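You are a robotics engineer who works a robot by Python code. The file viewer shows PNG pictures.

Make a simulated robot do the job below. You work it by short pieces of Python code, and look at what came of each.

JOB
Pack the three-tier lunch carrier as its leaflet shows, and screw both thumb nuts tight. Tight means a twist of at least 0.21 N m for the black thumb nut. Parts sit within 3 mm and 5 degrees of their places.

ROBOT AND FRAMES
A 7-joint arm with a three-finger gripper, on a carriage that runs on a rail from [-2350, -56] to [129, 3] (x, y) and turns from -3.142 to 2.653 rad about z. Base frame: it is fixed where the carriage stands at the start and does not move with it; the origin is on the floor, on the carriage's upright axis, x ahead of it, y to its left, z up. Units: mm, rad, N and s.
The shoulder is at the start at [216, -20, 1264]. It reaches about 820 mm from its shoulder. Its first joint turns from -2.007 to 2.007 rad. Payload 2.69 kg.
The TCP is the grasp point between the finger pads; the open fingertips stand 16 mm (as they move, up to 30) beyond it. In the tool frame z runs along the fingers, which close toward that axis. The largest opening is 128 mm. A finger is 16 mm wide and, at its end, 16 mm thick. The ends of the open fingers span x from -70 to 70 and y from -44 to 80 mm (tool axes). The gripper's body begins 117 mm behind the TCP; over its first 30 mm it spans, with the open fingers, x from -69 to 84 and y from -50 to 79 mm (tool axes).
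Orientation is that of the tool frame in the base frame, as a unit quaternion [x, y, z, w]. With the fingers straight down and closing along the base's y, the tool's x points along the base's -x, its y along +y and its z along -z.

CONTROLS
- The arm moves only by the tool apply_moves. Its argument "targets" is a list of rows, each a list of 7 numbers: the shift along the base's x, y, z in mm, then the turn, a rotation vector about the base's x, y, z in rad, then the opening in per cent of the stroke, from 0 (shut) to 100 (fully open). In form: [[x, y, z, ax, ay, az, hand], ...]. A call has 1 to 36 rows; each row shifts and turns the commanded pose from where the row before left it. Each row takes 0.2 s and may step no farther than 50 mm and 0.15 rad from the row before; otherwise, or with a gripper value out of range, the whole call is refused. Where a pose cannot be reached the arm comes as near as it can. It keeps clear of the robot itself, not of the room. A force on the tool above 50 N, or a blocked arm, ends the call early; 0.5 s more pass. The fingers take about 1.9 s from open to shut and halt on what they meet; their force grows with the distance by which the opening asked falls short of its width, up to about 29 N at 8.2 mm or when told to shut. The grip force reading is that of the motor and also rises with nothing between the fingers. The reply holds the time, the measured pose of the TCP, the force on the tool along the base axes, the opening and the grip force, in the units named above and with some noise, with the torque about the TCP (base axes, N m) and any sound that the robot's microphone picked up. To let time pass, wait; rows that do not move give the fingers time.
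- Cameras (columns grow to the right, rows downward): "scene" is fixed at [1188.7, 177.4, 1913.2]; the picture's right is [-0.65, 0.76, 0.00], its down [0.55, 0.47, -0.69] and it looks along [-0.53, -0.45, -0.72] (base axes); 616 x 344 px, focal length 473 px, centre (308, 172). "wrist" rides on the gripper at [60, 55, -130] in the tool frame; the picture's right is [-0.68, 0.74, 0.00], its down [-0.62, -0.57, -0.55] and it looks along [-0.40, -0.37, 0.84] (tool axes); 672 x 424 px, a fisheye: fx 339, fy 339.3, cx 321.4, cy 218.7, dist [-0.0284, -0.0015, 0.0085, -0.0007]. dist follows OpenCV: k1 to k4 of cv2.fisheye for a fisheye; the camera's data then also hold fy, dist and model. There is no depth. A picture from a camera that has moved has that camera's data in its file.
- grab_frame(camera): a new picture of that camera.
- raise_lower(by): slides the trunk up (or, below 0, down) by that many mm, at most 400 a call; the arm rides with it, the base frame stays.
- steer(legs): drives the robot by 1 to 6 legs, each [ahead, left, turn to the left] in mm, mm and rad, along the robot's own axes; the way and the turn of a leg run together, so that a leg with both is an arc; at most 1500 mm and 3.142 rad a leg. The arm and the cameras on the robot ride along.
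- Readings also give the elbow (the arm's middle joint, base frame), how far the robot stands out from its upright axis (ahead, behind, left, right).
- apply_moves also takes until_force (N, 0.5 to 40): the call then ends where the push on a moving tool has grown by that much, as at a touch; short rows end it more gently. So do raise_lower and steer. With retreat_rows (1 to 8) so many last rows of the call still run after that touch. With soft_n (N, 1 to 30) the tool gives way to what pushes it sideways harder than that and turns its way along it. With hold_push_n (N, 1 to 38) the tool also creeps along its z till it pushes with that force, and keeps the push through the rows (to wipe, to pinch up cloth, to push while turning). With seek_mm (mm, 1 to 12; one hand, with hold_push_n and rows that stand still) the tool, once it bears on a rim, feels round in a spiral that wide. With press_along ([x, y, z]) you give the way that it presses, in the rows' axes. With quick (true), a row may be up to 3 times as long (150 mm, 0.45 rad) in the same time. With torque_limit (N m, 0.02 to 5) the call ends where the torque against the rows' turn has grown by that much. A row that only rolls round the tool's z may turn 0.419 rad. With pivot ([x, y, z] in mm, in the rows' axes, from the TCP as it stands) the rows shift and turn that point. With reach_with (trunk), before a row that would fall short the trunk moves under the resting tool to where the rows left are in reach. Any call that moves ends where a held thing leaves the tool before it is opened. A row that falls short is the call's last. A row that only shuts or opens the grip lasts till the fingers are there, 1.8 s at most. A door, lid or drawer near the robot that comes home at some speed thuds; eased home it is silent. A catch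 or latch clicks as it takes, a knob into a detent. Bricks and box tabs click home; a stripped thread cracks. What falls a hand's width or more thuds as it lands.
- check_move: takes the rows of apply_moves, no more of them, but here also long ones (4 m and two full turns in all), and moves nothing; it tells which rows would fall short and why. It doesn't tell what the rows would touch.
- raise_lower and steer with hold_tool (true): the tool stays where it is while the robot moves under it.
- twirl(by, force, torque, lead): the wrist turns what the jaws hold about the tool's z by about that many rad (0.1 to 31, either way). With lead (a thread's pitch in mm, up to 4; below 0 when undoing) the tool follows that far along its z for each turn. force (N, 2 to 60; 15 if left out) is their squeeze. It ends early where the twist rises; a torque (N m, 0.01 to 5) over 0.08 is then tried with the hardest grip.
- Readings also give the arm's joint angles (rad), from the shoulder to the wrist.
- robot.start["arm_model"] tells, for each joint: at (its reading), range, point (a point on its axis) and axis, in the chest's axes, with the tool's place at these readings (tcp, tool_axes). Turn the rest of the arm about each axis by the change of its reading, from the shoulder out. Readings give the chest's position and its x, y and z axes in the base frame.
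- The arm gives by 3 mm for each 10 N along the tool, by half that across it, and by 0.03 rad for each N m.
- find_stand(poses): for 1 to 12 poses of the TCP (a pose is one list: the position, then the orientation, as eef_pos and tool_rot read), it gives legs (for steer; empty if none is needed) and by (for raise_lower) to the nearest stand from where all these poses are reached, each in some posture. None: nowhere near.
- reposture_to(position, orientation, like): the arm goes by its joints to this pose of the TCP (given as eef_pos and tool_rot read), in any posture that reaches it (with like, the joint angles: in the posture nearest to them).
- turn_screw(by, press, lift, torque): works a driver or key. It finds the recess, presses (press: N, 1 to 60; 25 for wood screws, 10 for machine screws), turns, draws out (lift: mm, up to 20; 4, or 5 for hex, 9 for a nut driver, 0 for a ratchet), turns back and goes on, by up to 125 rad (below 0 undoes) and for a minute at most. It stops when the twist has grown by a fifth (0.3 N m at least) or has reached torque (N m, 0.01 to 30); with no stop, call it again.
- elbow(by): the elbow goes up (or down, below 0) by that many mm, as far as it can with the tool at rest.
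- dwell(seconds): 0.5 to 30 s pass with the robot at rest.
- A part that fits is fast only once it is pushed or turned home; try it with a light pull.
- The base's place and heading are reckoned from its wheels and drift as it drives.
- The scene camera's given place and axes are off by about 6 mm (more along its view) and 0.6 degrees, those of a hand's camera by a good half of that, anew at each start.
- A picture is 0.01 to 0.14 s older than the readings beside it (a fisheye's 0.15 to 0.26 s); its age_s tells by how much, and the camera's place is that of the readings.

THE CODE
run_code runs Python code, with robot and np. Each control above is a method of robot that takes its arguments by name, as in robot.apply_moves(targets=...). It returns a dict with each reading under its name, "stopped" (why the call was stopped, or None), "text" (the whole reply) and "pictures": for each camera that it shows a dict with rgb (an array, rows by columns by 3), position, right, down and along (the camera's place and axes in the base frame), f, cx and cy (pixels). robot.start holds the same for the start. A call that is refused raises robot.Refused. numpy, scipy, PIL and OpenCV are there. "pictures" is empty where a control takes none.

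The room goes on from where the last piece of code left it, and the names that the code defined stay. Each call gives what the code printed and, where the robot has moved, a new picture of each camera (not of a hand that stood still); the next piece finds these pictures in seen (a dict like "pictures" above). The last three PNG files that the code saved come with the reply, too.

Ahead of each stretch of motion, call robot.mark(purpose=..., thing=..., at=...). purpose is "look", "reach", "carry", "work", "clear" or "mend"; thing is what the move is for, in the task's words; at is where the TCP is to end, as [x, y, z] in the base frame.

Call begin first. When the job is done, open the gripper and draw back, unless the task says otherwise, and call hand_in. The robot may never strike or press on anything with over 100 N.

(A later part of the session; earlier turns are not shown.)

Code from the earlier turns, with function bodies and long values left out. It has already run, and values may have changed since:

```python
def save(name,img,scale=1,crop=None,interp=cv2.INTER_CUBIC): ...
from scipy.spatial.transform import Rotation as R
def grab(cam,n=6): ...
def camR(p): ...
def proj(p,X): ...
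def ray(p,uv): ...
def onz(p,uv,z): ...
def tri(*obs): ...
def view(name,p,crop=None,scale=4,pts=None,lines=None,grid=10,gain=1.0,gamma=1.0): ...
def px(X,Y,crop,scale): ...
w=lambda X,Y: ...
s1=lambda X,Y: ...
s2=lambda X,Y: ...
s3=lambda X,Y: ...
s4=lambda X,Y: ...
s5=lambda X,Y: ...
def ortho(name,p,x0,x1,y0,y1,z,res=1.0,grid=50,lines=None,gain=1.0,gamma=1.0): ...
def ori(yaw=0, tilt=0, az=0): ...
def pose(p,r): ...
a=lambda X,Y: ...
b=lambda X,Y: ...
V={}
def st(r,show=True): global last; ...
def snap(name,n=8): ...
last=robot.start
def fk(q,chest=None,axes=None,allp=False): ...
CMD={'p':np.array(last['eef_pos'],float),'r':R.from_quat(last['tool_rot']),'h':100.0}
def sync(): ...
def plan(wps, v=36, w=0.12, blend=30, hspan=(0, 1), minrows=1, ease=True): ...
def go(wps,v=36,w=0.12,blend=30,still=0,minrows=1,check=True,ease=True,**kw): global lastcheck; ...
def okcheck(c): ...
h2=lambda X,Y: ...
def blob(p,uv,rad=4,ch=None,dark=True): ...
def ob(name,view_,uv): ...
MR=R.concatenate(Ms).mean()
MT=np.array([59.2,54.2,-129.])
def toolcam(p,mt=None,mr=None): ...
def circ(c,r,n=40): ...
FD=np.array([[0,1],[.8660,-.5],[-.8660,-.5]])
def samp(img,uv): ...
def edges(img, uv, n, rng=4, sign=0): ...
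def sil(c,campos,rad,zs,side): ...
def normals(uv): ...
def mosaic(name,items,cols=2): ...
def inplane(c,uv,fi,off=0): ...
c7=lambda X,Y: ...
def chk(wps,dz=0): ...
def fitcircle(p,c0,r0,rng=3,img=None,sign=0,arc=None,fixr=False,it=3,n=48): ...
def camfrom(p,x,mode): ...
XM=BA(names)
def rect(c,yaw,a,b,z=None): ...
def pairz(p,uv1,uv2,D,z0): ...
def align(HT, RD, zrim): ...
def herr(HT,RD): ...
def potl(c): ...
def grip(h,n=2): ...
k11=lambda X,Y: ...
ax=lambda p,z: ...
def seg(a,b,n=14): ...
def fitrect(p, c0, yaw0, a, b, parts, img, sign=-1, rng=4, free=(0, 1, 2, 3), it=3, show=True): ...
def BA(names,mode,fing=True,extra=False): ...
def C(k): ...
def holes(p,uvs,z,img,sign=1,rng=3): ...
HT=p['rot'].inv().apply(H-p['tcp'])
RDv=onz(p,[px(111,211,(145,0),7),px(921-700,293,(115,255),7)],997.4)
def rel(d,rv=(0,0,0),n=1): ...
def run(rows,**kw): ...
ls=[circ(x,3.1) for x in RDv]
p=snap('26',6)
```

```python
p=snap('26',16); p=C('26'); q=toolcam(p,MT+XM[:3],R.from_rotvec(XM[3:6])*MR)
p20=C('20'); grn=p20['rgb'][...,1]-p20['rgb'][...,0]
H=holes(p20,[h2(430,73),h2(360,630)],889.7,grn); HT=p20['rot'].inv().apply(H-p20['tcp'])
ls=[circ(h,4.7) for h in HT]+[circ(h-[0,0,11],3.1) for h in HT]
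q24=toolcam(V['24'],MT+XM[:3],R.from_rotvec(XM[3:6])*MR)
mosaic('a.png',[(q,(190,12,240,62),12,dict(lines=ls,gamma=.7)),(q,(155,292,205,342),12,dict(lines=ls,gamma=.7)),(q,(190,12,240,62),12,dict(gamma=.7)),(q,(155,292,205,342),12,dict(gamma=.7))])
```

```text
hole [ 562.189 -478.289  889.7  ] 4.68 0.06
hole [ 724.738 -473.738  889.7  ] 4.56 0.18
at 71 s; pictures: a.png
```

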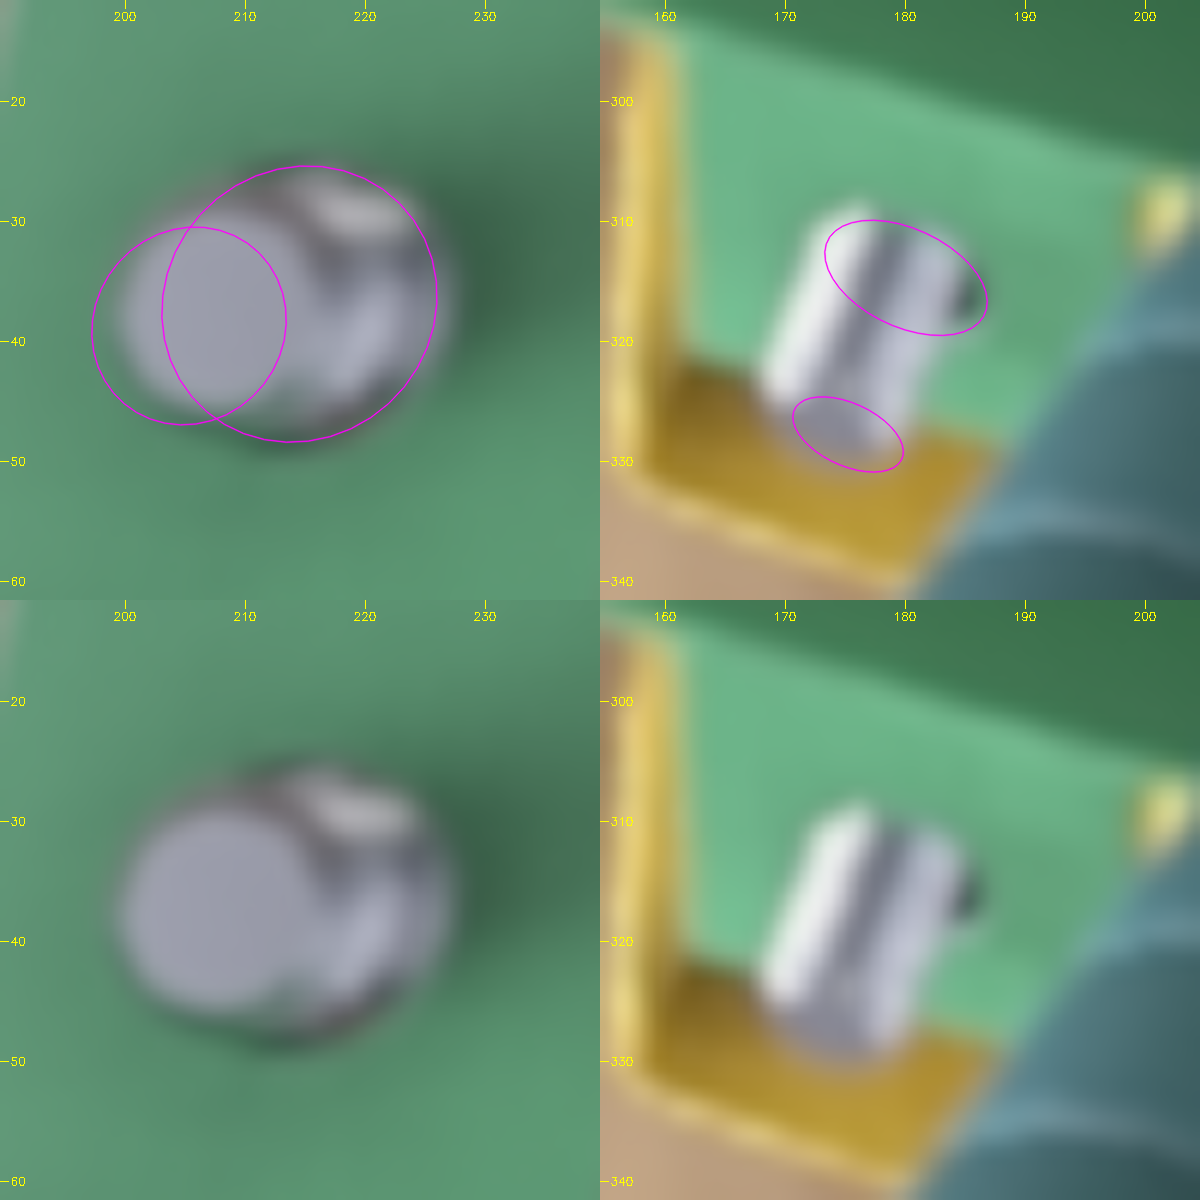

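```python
run(rel([0,0.25,0.5],[0,0,-0.007])+rel([0,0,0])+rel([0,0,-4],n=3)+rel([0,0,-24],n=6)+rel([0,0,-12],n=6),until_force=7)
st(robot.dwell(seconds=0.5)); print(last['mean force'])
p=snap('27',8); q=toolcam(p,MT+XM[:3],R.from_rotvec(XM[3:6])*MR); dz=998.4-last['eef_pos'][2]
ls=[circ(h,4.7) for h in HT]+[circ(h-[0,0,dz],3.1) for h in HT]
mosaic('a.png',[(q,(165,12,240,62),9,dict(lines=ls,gamma=.7)),(q,(140,292,215,372),9,dict(lines=ls,gamma=.7))])
```

```text
stopped: stopped in row 7: the force on the tool changed by as much as was asked; the commanded pose now lies on the row's line, as far along as the tool got | pos [390.5, -283.8, 985.0] rot [-0.532, 0.847, -0.006, -0.006] F [-1.1, -0.7, -0.9] M [0.04, -0.01, -0.01] w 7.6 ff 28.5 q [0.747, -1.272, 0.105, 2.318, -0.243, 0.836, -1.66] {}
stopped: None | pos [390.8, -283.3, 985.3] rot [-0.53, 0.848, -0.002, -0.001] F [-2.0, 0.6, -1.0] M [0.06, -0.02, -0.1] w 7.6 ff 28.5 q [0.75, -1.267, 0.108, 2.313, -0.225, 0.838, -1.679] {}
[-1.43, 0.24, -1.55]
at 74 s; pictures: scene, wrist, a.png
```

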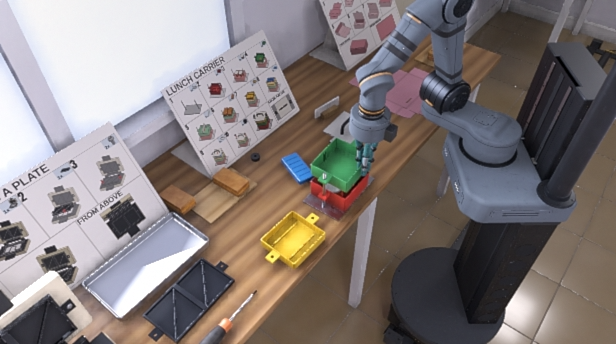

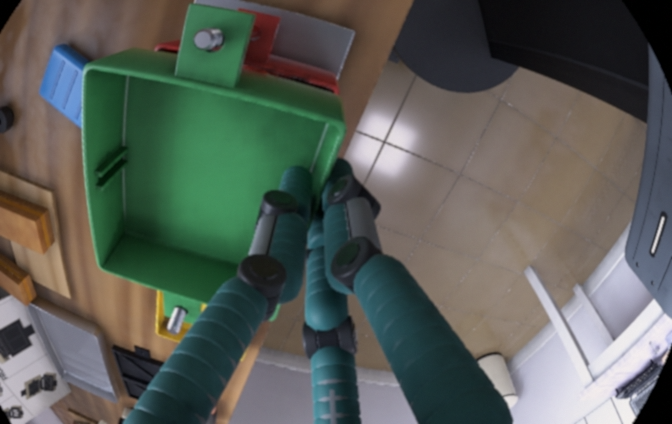

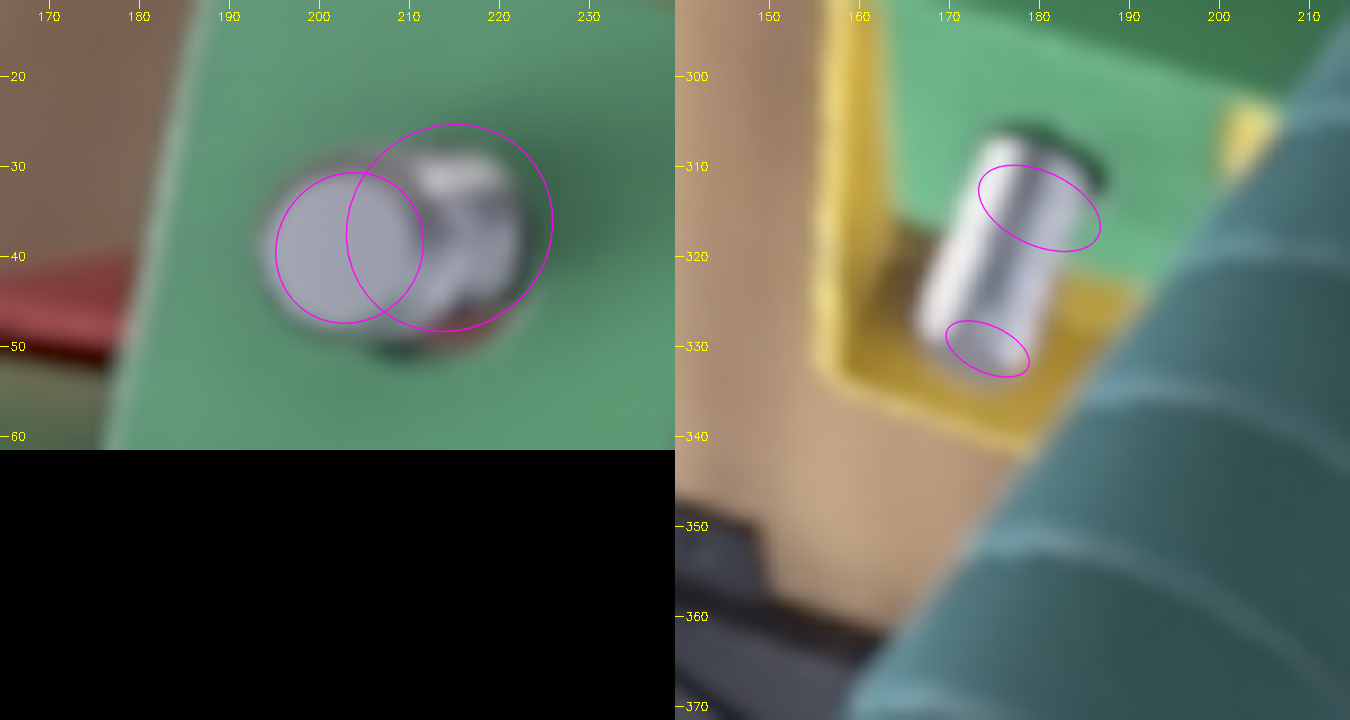

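```python
ang=np.radians([180,180,240,300,0,60,120,180]); pts=np.vstack([[0,0],np.c_[-0.7+0.7*np.cos(ang),0.7*np.sin(ang)],[-0.7,0]])
rows=[[float(a),float(b),0,0,0,0,0.0] for a,b in np.diff(pts,axis=0)]
run(rows,hold_push_n=2); print(last['text'])
st(robot.dwell(seconds=0.5)); print(last['mean force'])
p=snap('28',8); q=toolcam(p,MT+XM[:3],R.from_rotvec(XM[3:6])*MR); dz=998.4-last['eef_pos'][2]
mosaic('a.png',[(q,(165,12,240,62),9,dict(gamma=.7)),(q,(140,292,215,372),9,dict(gamma=.7))])
```

```text
stopped: None | pos [390.1, -284.6, 979.8] rot [-0.531, 0.847, -0.001, 0.0] F [0.8, -0.3, -0.8] M [0.1, 0.04, 0.01] w 7.6 ff 29.0 q [0.754, -1.267, 0.119, 2.323, -0.216, 0.815, -1.679] {}
time_s: 75.9
eef_pos: [390.1, -284.6, 979.8]
tool_rot: [-0.531, 0.847, -0.001, 0.0]
contact_force: [0.8, -0.3, -0.8]
moment: [0.1, 0.04, 0.01]
gripper_width: 7.6
finger_force: 29.0
joint angles: [0.754, -1.267, 0.119, 2.323, -0.216, 0.815, -1.679]
elbow: [220.8, -222.9, 1417.2]
joints allow a turn about the tool's z of: [4.887, -1.222]
trunk travel left (down, up): [-752.0, 238.0]
robot x, y, heading: [126.7, 5.0, -0.86]
stands out: [455.0, 1795.0, 242.0, 2158.0]
chest position: [127.7, 2.2, 1135.8]
chest axes: [[0.651, -0.7591, -0.0001], [0.7591, 0.651, 0.0001], [0.0, -0.0001, 1.0]]
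stopped: None | pos [389.4, -285.1, 978.8] rot [-0.531, 0.847, -0.002, -0.001] F [0.5, -0.2, -1.1] M [0.04, 0.01, -0.01] w 7.6 ff 29.1 q [0.754, -1.267, 0.12, 2.323, -0.216, 0.812, -1.677] {}
[0.5, -0.05, -1.22]
at 76 s; pictures: scene, wrist, a.png
```

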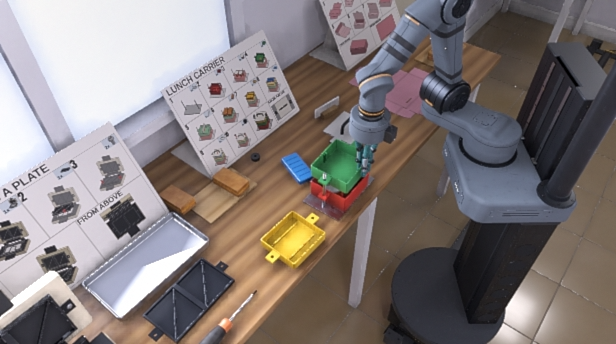

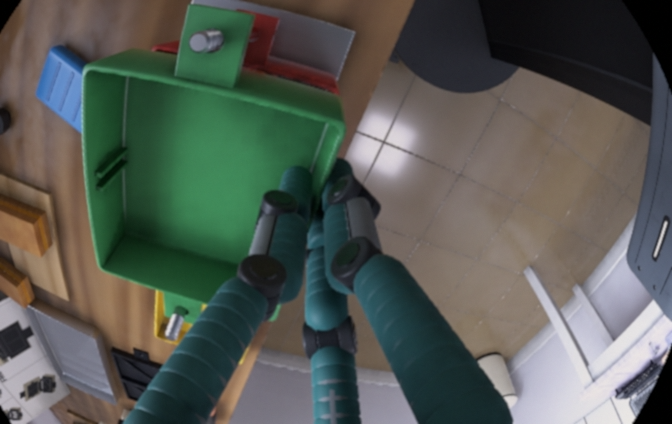

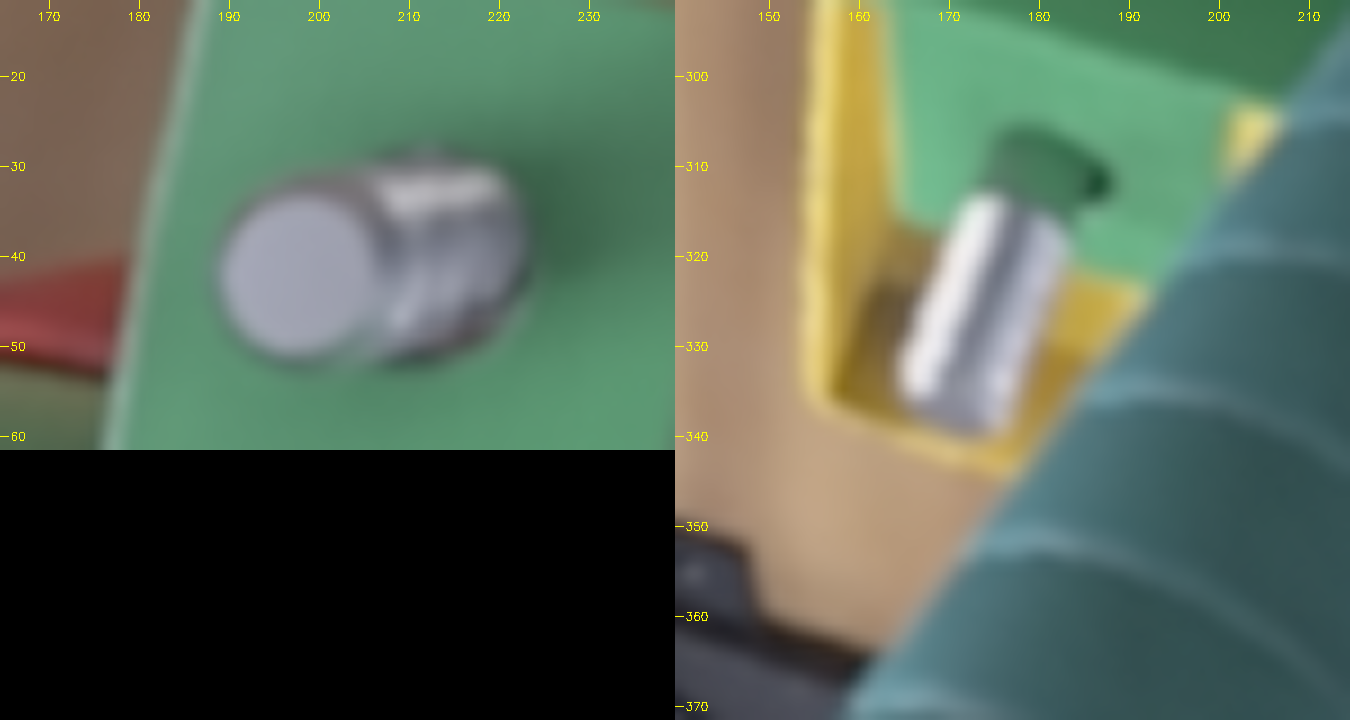

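```python
run(rel([0,0,-21],[0.002,-0.03,0],n=6)+rel([0,0,-12],n=6),until_force=5)
st(robot.dwell(seconds=0.5)); print(last['mean force'])
p=snap('29',8); view('a.png',p,None,2,grid=50); S3=grab('scene',6); view('b.png',S3,(290,125,390,235),7)
```

```text
stopped: stopped in row 11: the force on the tool changed by as much as was asked; the commanded pose now lies on the row's line, as far along as the tool got | pos [390.0, -285.1, 953.6] rot [-0.529, 0.848, -0.014, 0.016] F [0.2, -0.6, -0.6] M [0.09, -0.09, -0.03] w 7.6 ff 28.7 q [0.785, -1.29, 0.175, 2.398, -0.141, 0.613, -1.644] {}
stopped: None | pos [389.2, -284.6, 954.1] rot [-0.529, 0.849, -0.011, 0.013] F [0.2, -0.5, 1.4] M [0.06, -0.12, -0.02] w 7.6 ff 28.9 q [0.78, -1.285, 0.178, 2.389, -0.147, 0.63, -1.648] {}
[-0.28, -0.07, 1.25]
at 80 s; pictures: scene, wrist, a.png, b.png
```

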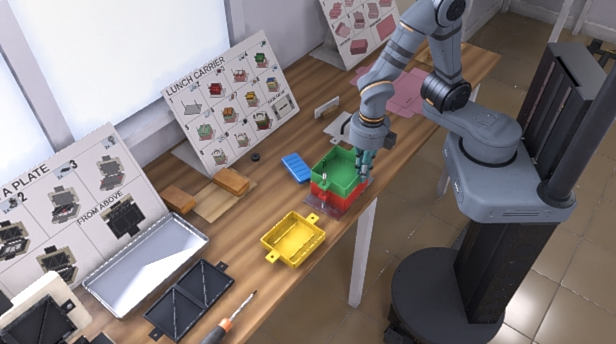

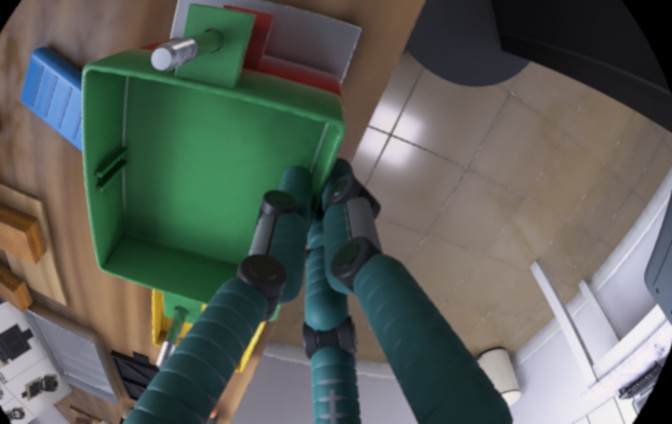

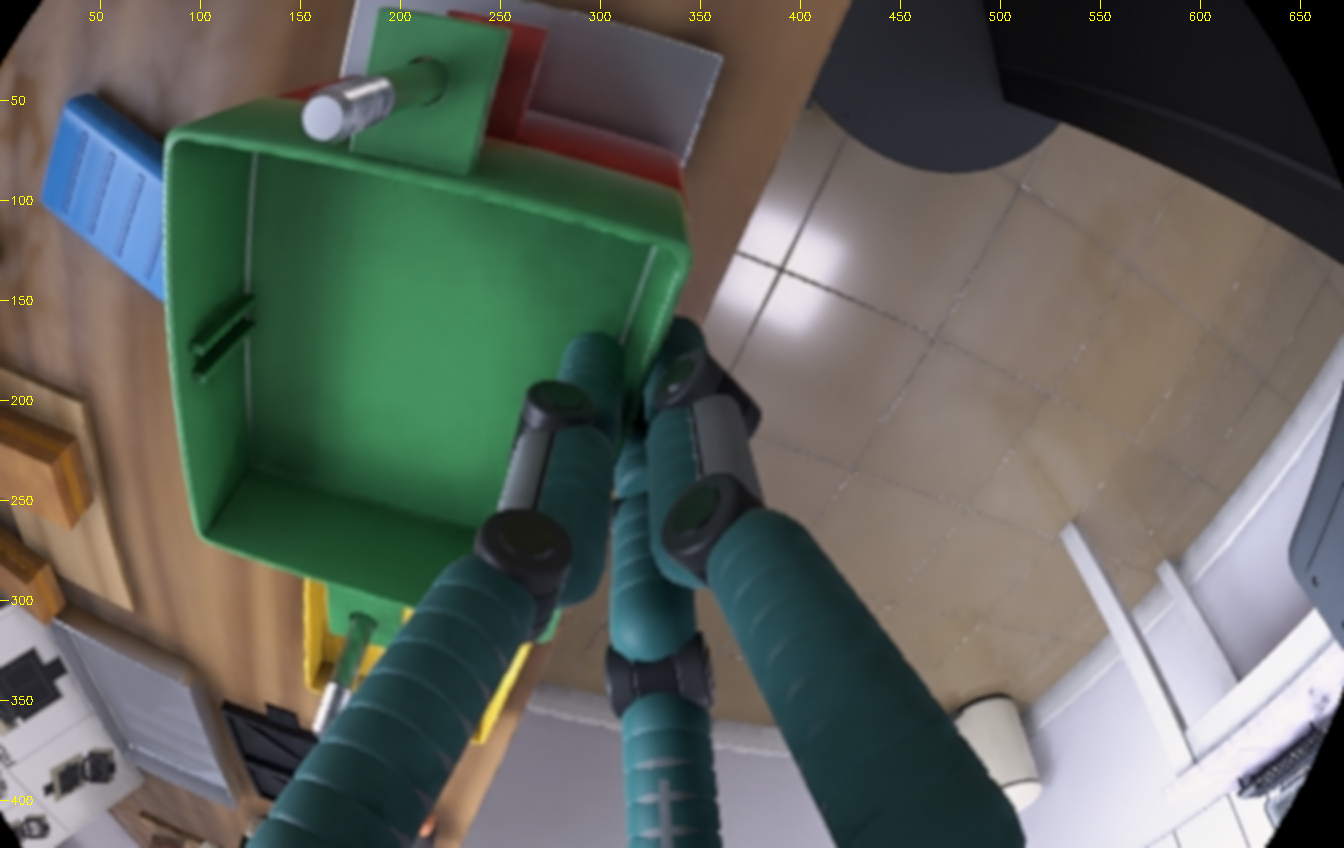

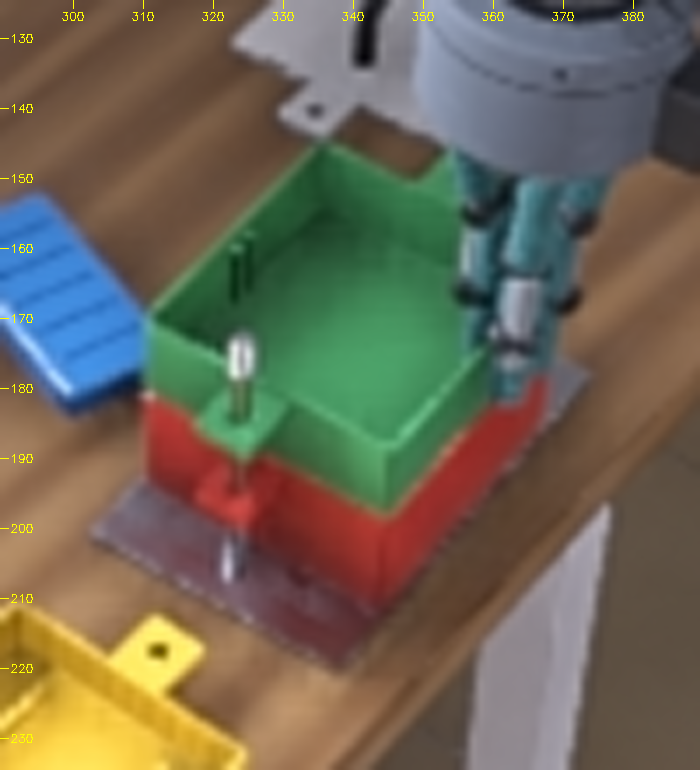

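```python
robot.mark(purpose='clear',thing='green tier',at=[390,-285,1040])
grip(20,2); snap('30',6)
mosaic('a.png',[(C('13'),(25,15,205,135),4,dict(grid=20)),(C('10'),(150,295,330,415),4,dict(grid=20)),(C('9'),(60,250,240,370),4,dict(grid=20)),(C('6'),(80,240,260,360),4,dict(grid=20))])
print(tri((C('13'),h2(70,116)),(C('10'),h2(386,775)),(C('9'),h2(202,653)),(C('6'),h2(263,600))))
print(tri((C('13'),h2(341,236)),(C('10'),h2(580,732)),(C('9'),h2(346,673)),(C('6'),h2(397,612))))
print(tri((C('13'),h2(383,198)),(C('10'),h2(580,663)),(C('9'),h2(358,631)),(C('6'),h2(404,576))))
print(tri((C('13'),h2(137,92)),(C('9'),h2(218,617)),(C('6'),h2(275,570))))
print('stand top',tri((C('13'),h2(165,60)),(C('9'),h2(228,612)),(C('10'),h2(396,708))),tri((C('13'),h2(334,125)),(C('9'),h2(318,615)),(C('10'),h2(503,664))))
```

```text
stopped: None | pos [390.4, -284.8, 954.0] rot [-0.53, 0.848, -0.011, 0.012] F [-0.8, -0.4, 0.6] M [0.01, -0.02, 0.01] w 25.5 ff 0.1 q [0.78, -1.285, 0.18, 2.391, -0.145, 0.625, -1.648] {}
(array([  93.345, -592.776,  890.538]), [0.87, 1.18, 0.14, 0.76])
(array([ 206.096, -609.192,  889.704]), [0.73, 1.31, 0.76, 0.91])
(array([ 204.744, -606.83 ,  855.643]), [0.15, 0.61, 0.5, 0.97])
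(array([  94.411, -590.177,  858.76 ]), [2.39, 0.8, 1.6])
stand top (array([ 117.079, -575.381,  868.004]), [0.91, 1.28, 0.66]) (array([ 184.279, -585.346,  861.264]), [0.7, 2.41, 2.54])
at 81 s; pictures: scene, wrist, a.png
```

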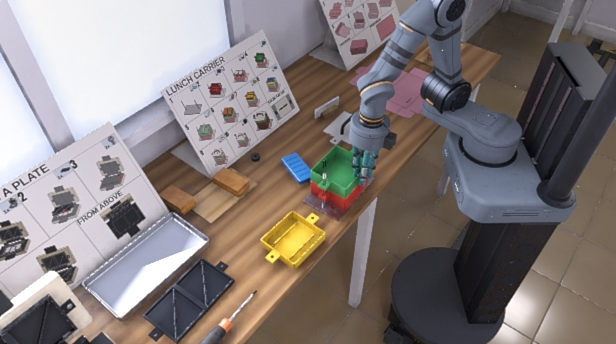

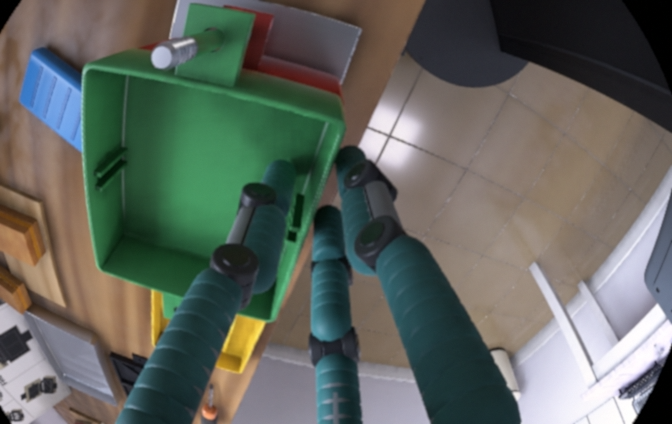

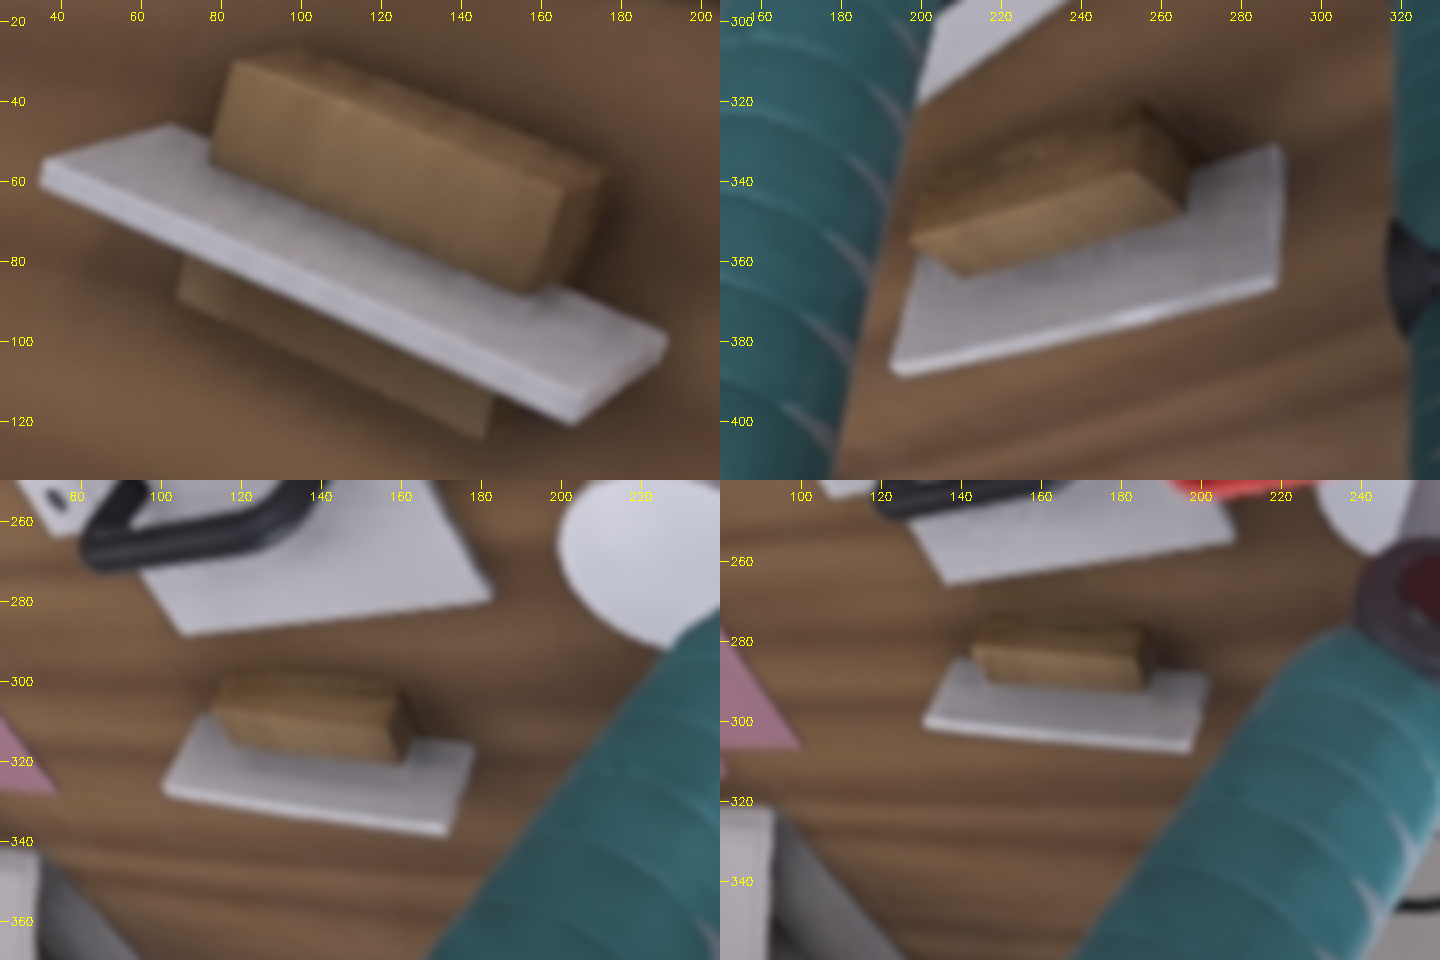

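```python
sync()
robot.mark(purpose='reach',thing='divider',at=[150,-601,903])
go([([388,-285,1048],ori(60)),([300,-400,1048],ori(10)),([149.7,-601,985],ori(-68.3),20),([149.7,-601,930],)],v=34,w=0.145,blend=22,still=3)
p=snap('31',8); p=C('31'); print(p['tcp']); view('a.png',p,None,2,grid=50,lines=[rect([149.7,-601,890],-8.3,114,4)])
```

```text
stopped: None | pos [149.3, -599.7, 930.5] rot [0.558, 0.83, 0.001, 0.003] F [0.9, -0.7, 0.9] M [0.0, -0.01, -0.01] w 25.5 ff 0.1 q [0.993, -0.347, 0.675, 1.604, -0.26, 1.002, -0.593] {}
[ 149.194 -599.742  931.293]
at 86 s; pictures: scene, wrist, a.png
```

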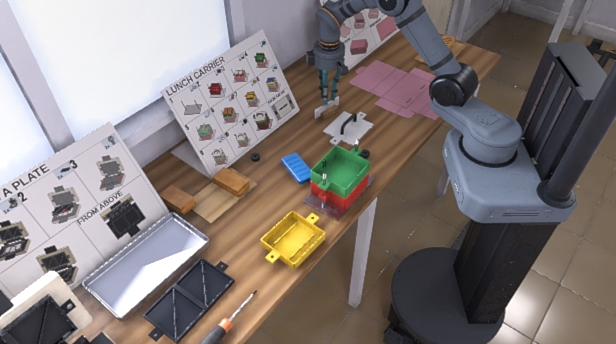

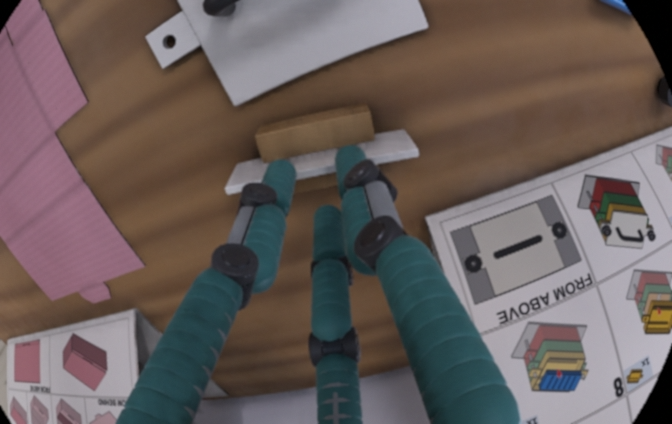

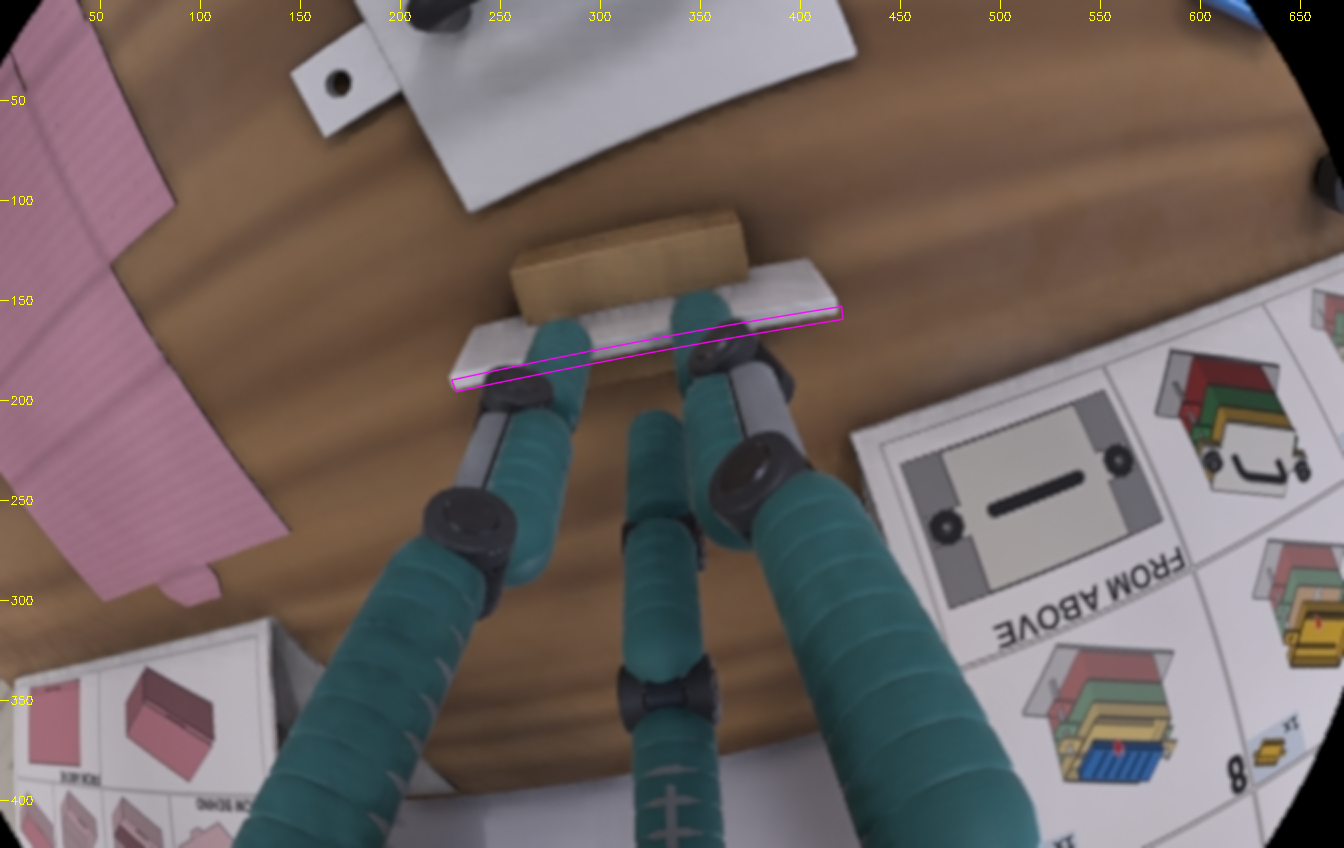

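```python
go([([149.8,-598.2,922],),([149.8,-598.2,902.5],None,16)],v=10,blend=3,still=1)
grip(0,2)
p=snap('32',6); view('b.png',p,(180,100,480,260),4,grid=20)
assert last['gripper_width']>7
robot.mark(purpose='carry',thing='divider',at=[418,-345,964])
go([([149.8,-598.2,945],),([300,-520,1020],ori(-108)),([417.7,-440,1022],ori(-146)),([417.7,-345,1022],),([417.7,-345,1006],)],v=28,w=0.13,blend=20,still=3)
p=snap('33',8); p=C('33'); print(p['tcp']); view('a.png',p,None,2,grid=50)
```

```text
stopped: None | pos [148.2, -597.3, 903.5] rot [0.559, 0.829, 0.001, 0.002] F [-0.4, 0.1, -0.4] M [-0.01, 0.02, -0.02] w 20.5 ff 0.0 q [1.042, -0.415, 0.735, 1.627, -0.236, 0.911, -0.548] {}
stopped: None | pos [148.0, -597.3, 903.6] rot [0.559, 0.829, 0.001, 0.002] F [-0.6, -0.4, 0.0] M [0.0, 0.0, 0.01] w 10.0 ff 28.7 q [1.042, -0.415, 0.733, 1.627, -0.234, 0.911, -0.548] {}
stopped: None | pos [415.9, -345.0, 1006.0] rot [0.955, 0.297, 0.001, 0.001] F [0.7, -0.4, 0.2] M [-0.03, -0.01, -0.02] w 10.0 ff 28.2 q [0.342, -0.531, 0.061, 2.255, -0.253, 0.958, 1.609] {}
[ 416.788 -344.946 1006.856]
at 92 s; pictures: scene, wrist, b.png, a.png
```

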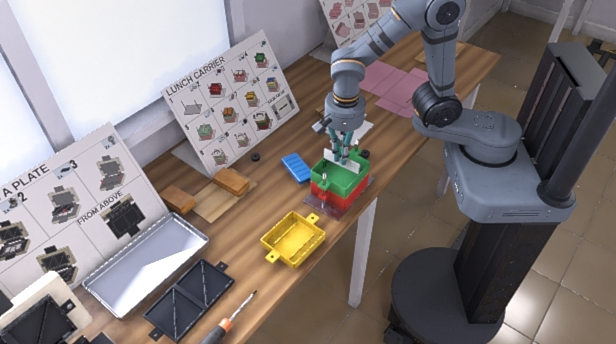

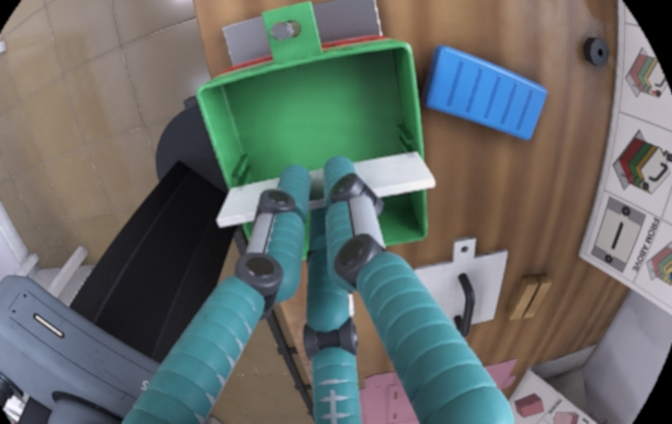

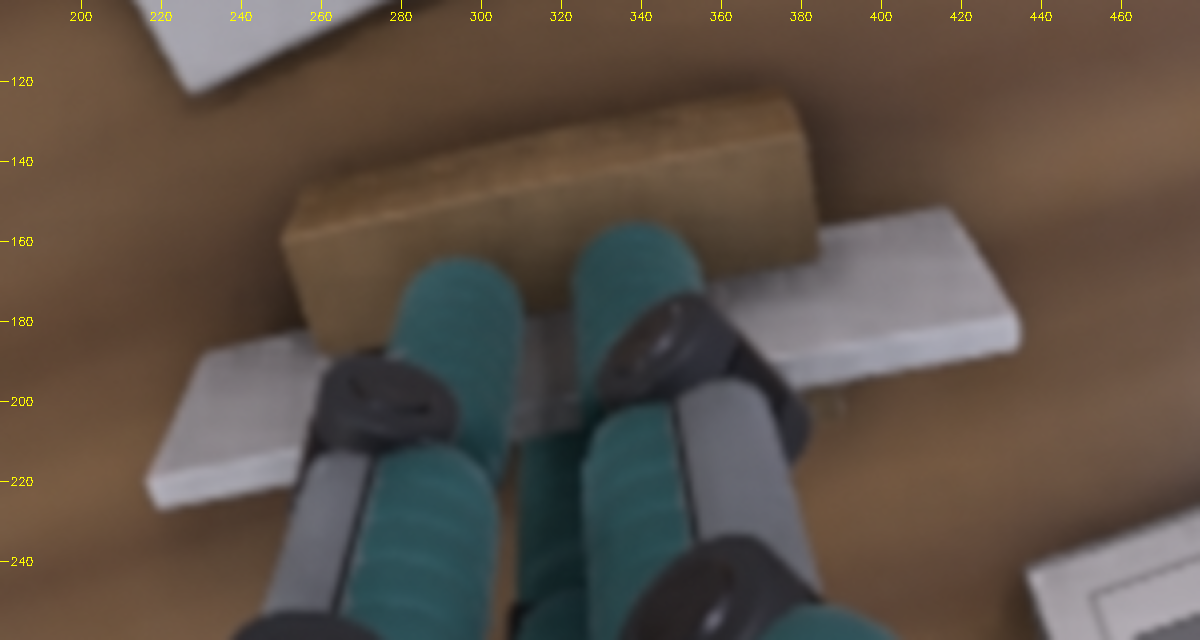

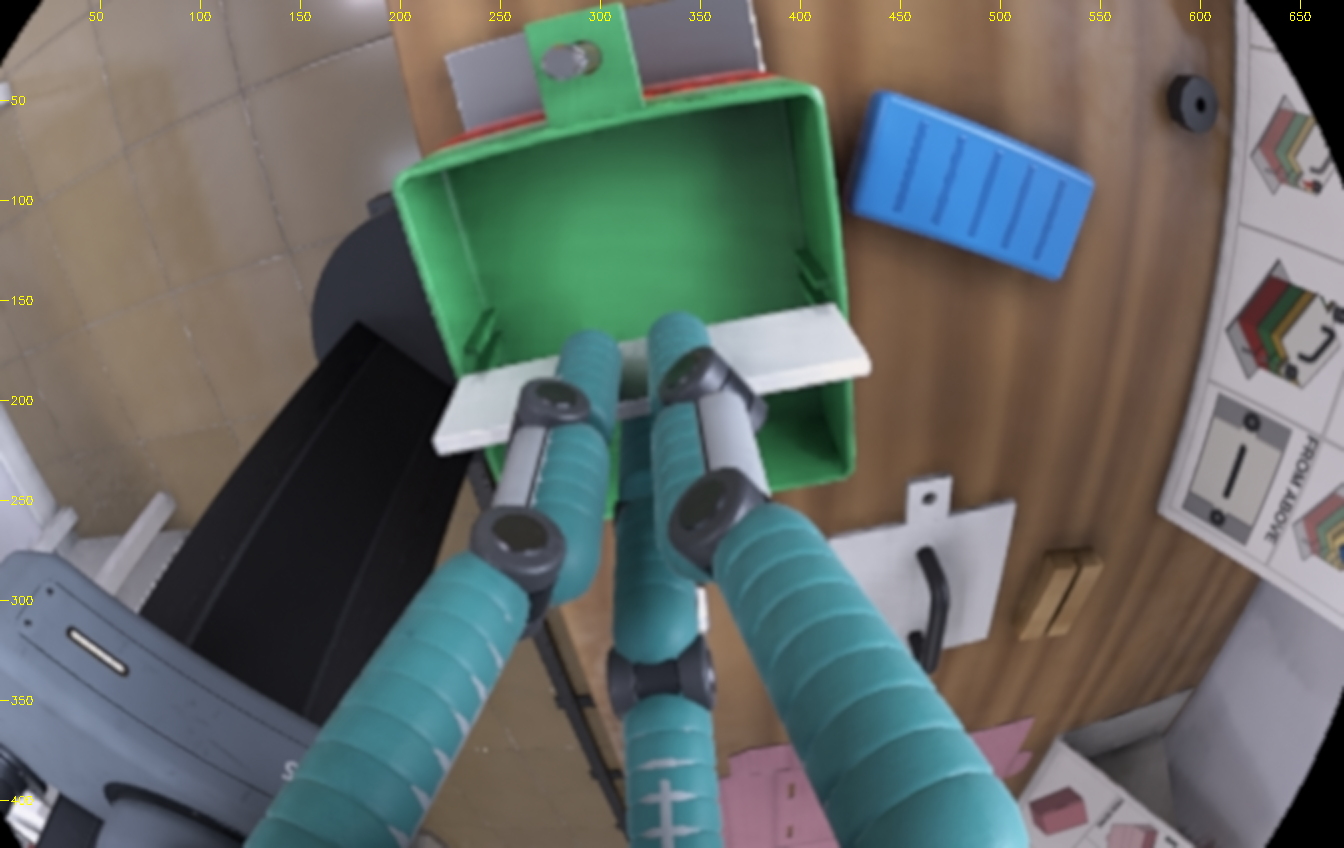

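```python
p19=C('19'); g=p19['rgb'][...,1]-p19['rgb'][...,0]
x=fitrect(p19,[645.7,-474.8,889.7],1.33,131,121,[(1,-55,5),(3,-55,55),(0,-52,-18)],g,free=(1,3,4,5))
p=C('33'); g=p['rgb'][...,1]-p['rgb'][...,0]
GX=fitrect(p,[414.5,-345,951],4,x[4],x[5],[(1,5,55),(3,5,55),(3,-55,-30),(2,-52,-28),(0,18,52),(0,-52,-18)],g,free=(0,1,2,3))
q=toolcam(p,MT+XM[:3],R.from_rotvec(XM[3:6])*MR); k32=lambda X,Y:px(X,Y,(180,100),4)
def onplane(c,uv,n,d):
    r=ray(c,uv); return c['position']+r*((d-np.dot(n,c['position']))/(r@n))[:,None]
n2=np.array([*FD[2],0]); DV=onplane(q,[k32(147,480),k32(1019,312),k32(203,352),k32(948,205)],n2,1.4); print(DV,np.linalg.norm(DV[0]-DV[1]),np.linalg.norm(DV[2]-DV[3]))
DVc=DV[2:]+n2*2
def ingreen(X,GX): return R.from_euler('z',-GX[3],degrees=True).apply(np.array(X)-GX[:3])
print(ingreen(p['tcp']+p['rot'].apply(DVc),GX))
gl=lambda pts:R.from_euler('z',GX[3],degrees=True).apply(pts)+GX[:3]
ls=[rect(GX[:3],GX[3],GX[4],GX[5])]+[gl(seg([s*3,t*54,-6],[s*3,t*54,-37])) for s in (-1,1) for t in (-1,1)]
view('a.png',p,(185,30,450,255),5,lines=ls,grid=20)
```

```text
[ 645.7   -475.46   889.7      1.599  135.236  121.739] res 0.06 1.0
[ 414.683 -346.234  953.685    4.121  135.236  121.739] res 0.18 0.96
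[[ 26.413 -48.547  12.507]
 [-29.899  48.985  14.29 ]
 [ 26.803 -49.222  47.957]
 [-29.705  48.65   49.153]] 112.63521350104489 113.0198404678999
[[ -1.48   57.101   5.162]
 [ -0.633 -55.911   4.05 ]]
at 92 s; pictures: a.png
```

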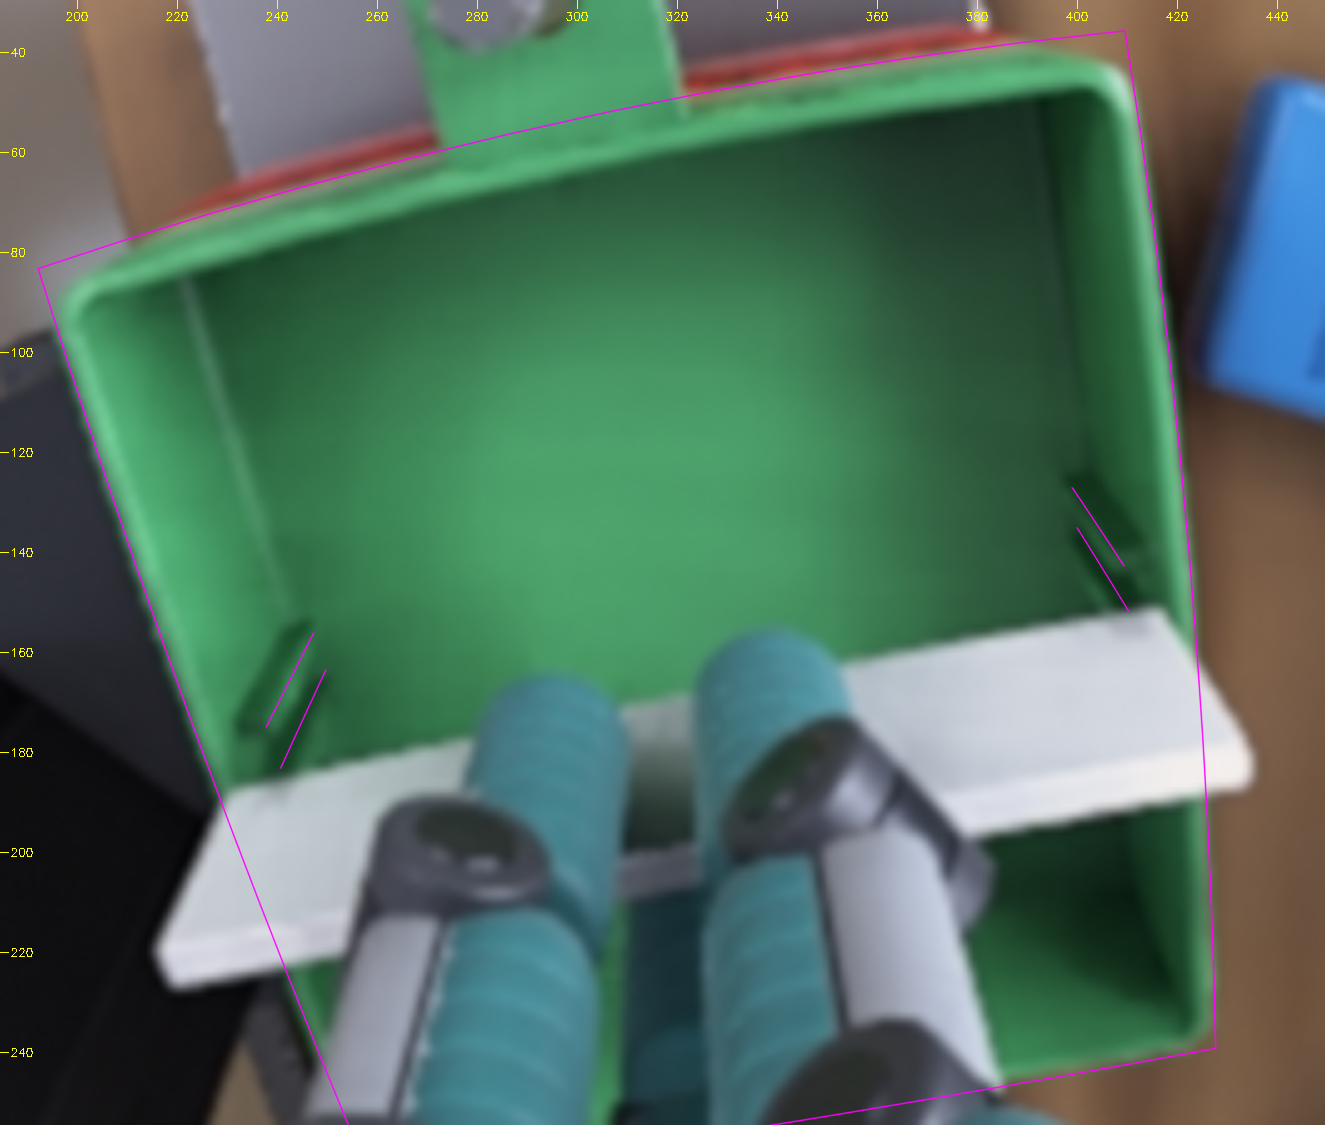

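```python
GX=fitrect(p,[414,-346,952],4,131.5,121.6,[(1,5,55),(3,5,55),(3,-55,-30),(2,-52,-28)],g,free=(0,1,2,3))
GI=fitrect(p,GX[:3],GX[3],126,116,[(0,-50,50)],p['rgb'][...,1],sign=1,free=(0,3),rng=3)
print(ingreen(p['tcp']+p['rot'].apply(DVc),GX))
print('rod2',onz(p,h2(561,62),997.2),'ear corners',ingreen(onz(p,[h2(523,26),h2(624,3)],GX[2]),GX))
ls=[rect(GX[:3],GX[3],GX[4],GX[5])]+[gl(seg([s*3,t*54,-6],[s*3,t*54,-39])) for s in (-1,1) for t in (-1,1)]
mosaic('a.png',[(p,(215,140,275,200),11,dict(lines=ls,gamma=.7)),(p,(380,110,440,170),11,dict(lines=ls,gamma=.6)),(p,(215,140,275,200),11,dict(gamma=.7)),(p,(380,110,440,170),11,dict(gamma=.6))])
```

```text
[ 414.196 -346.271  954.181    3.975  131.5    121.6  ] res 0.08 1.0
[ 413.712 -346.271  954.181    4.028  126.     116.   ] res 0.12 1.0
[[ -1.137  57.1     4.666]
 [ -0.    -55.909   3.554]]
rod2 [[ 496.39 -340.2   997.2 ]] ear corners [[ 95.105  12.952   0.   ]
 [ 94.957 -13.667   0.   ]]
at 92 s; pictures: a.png
```

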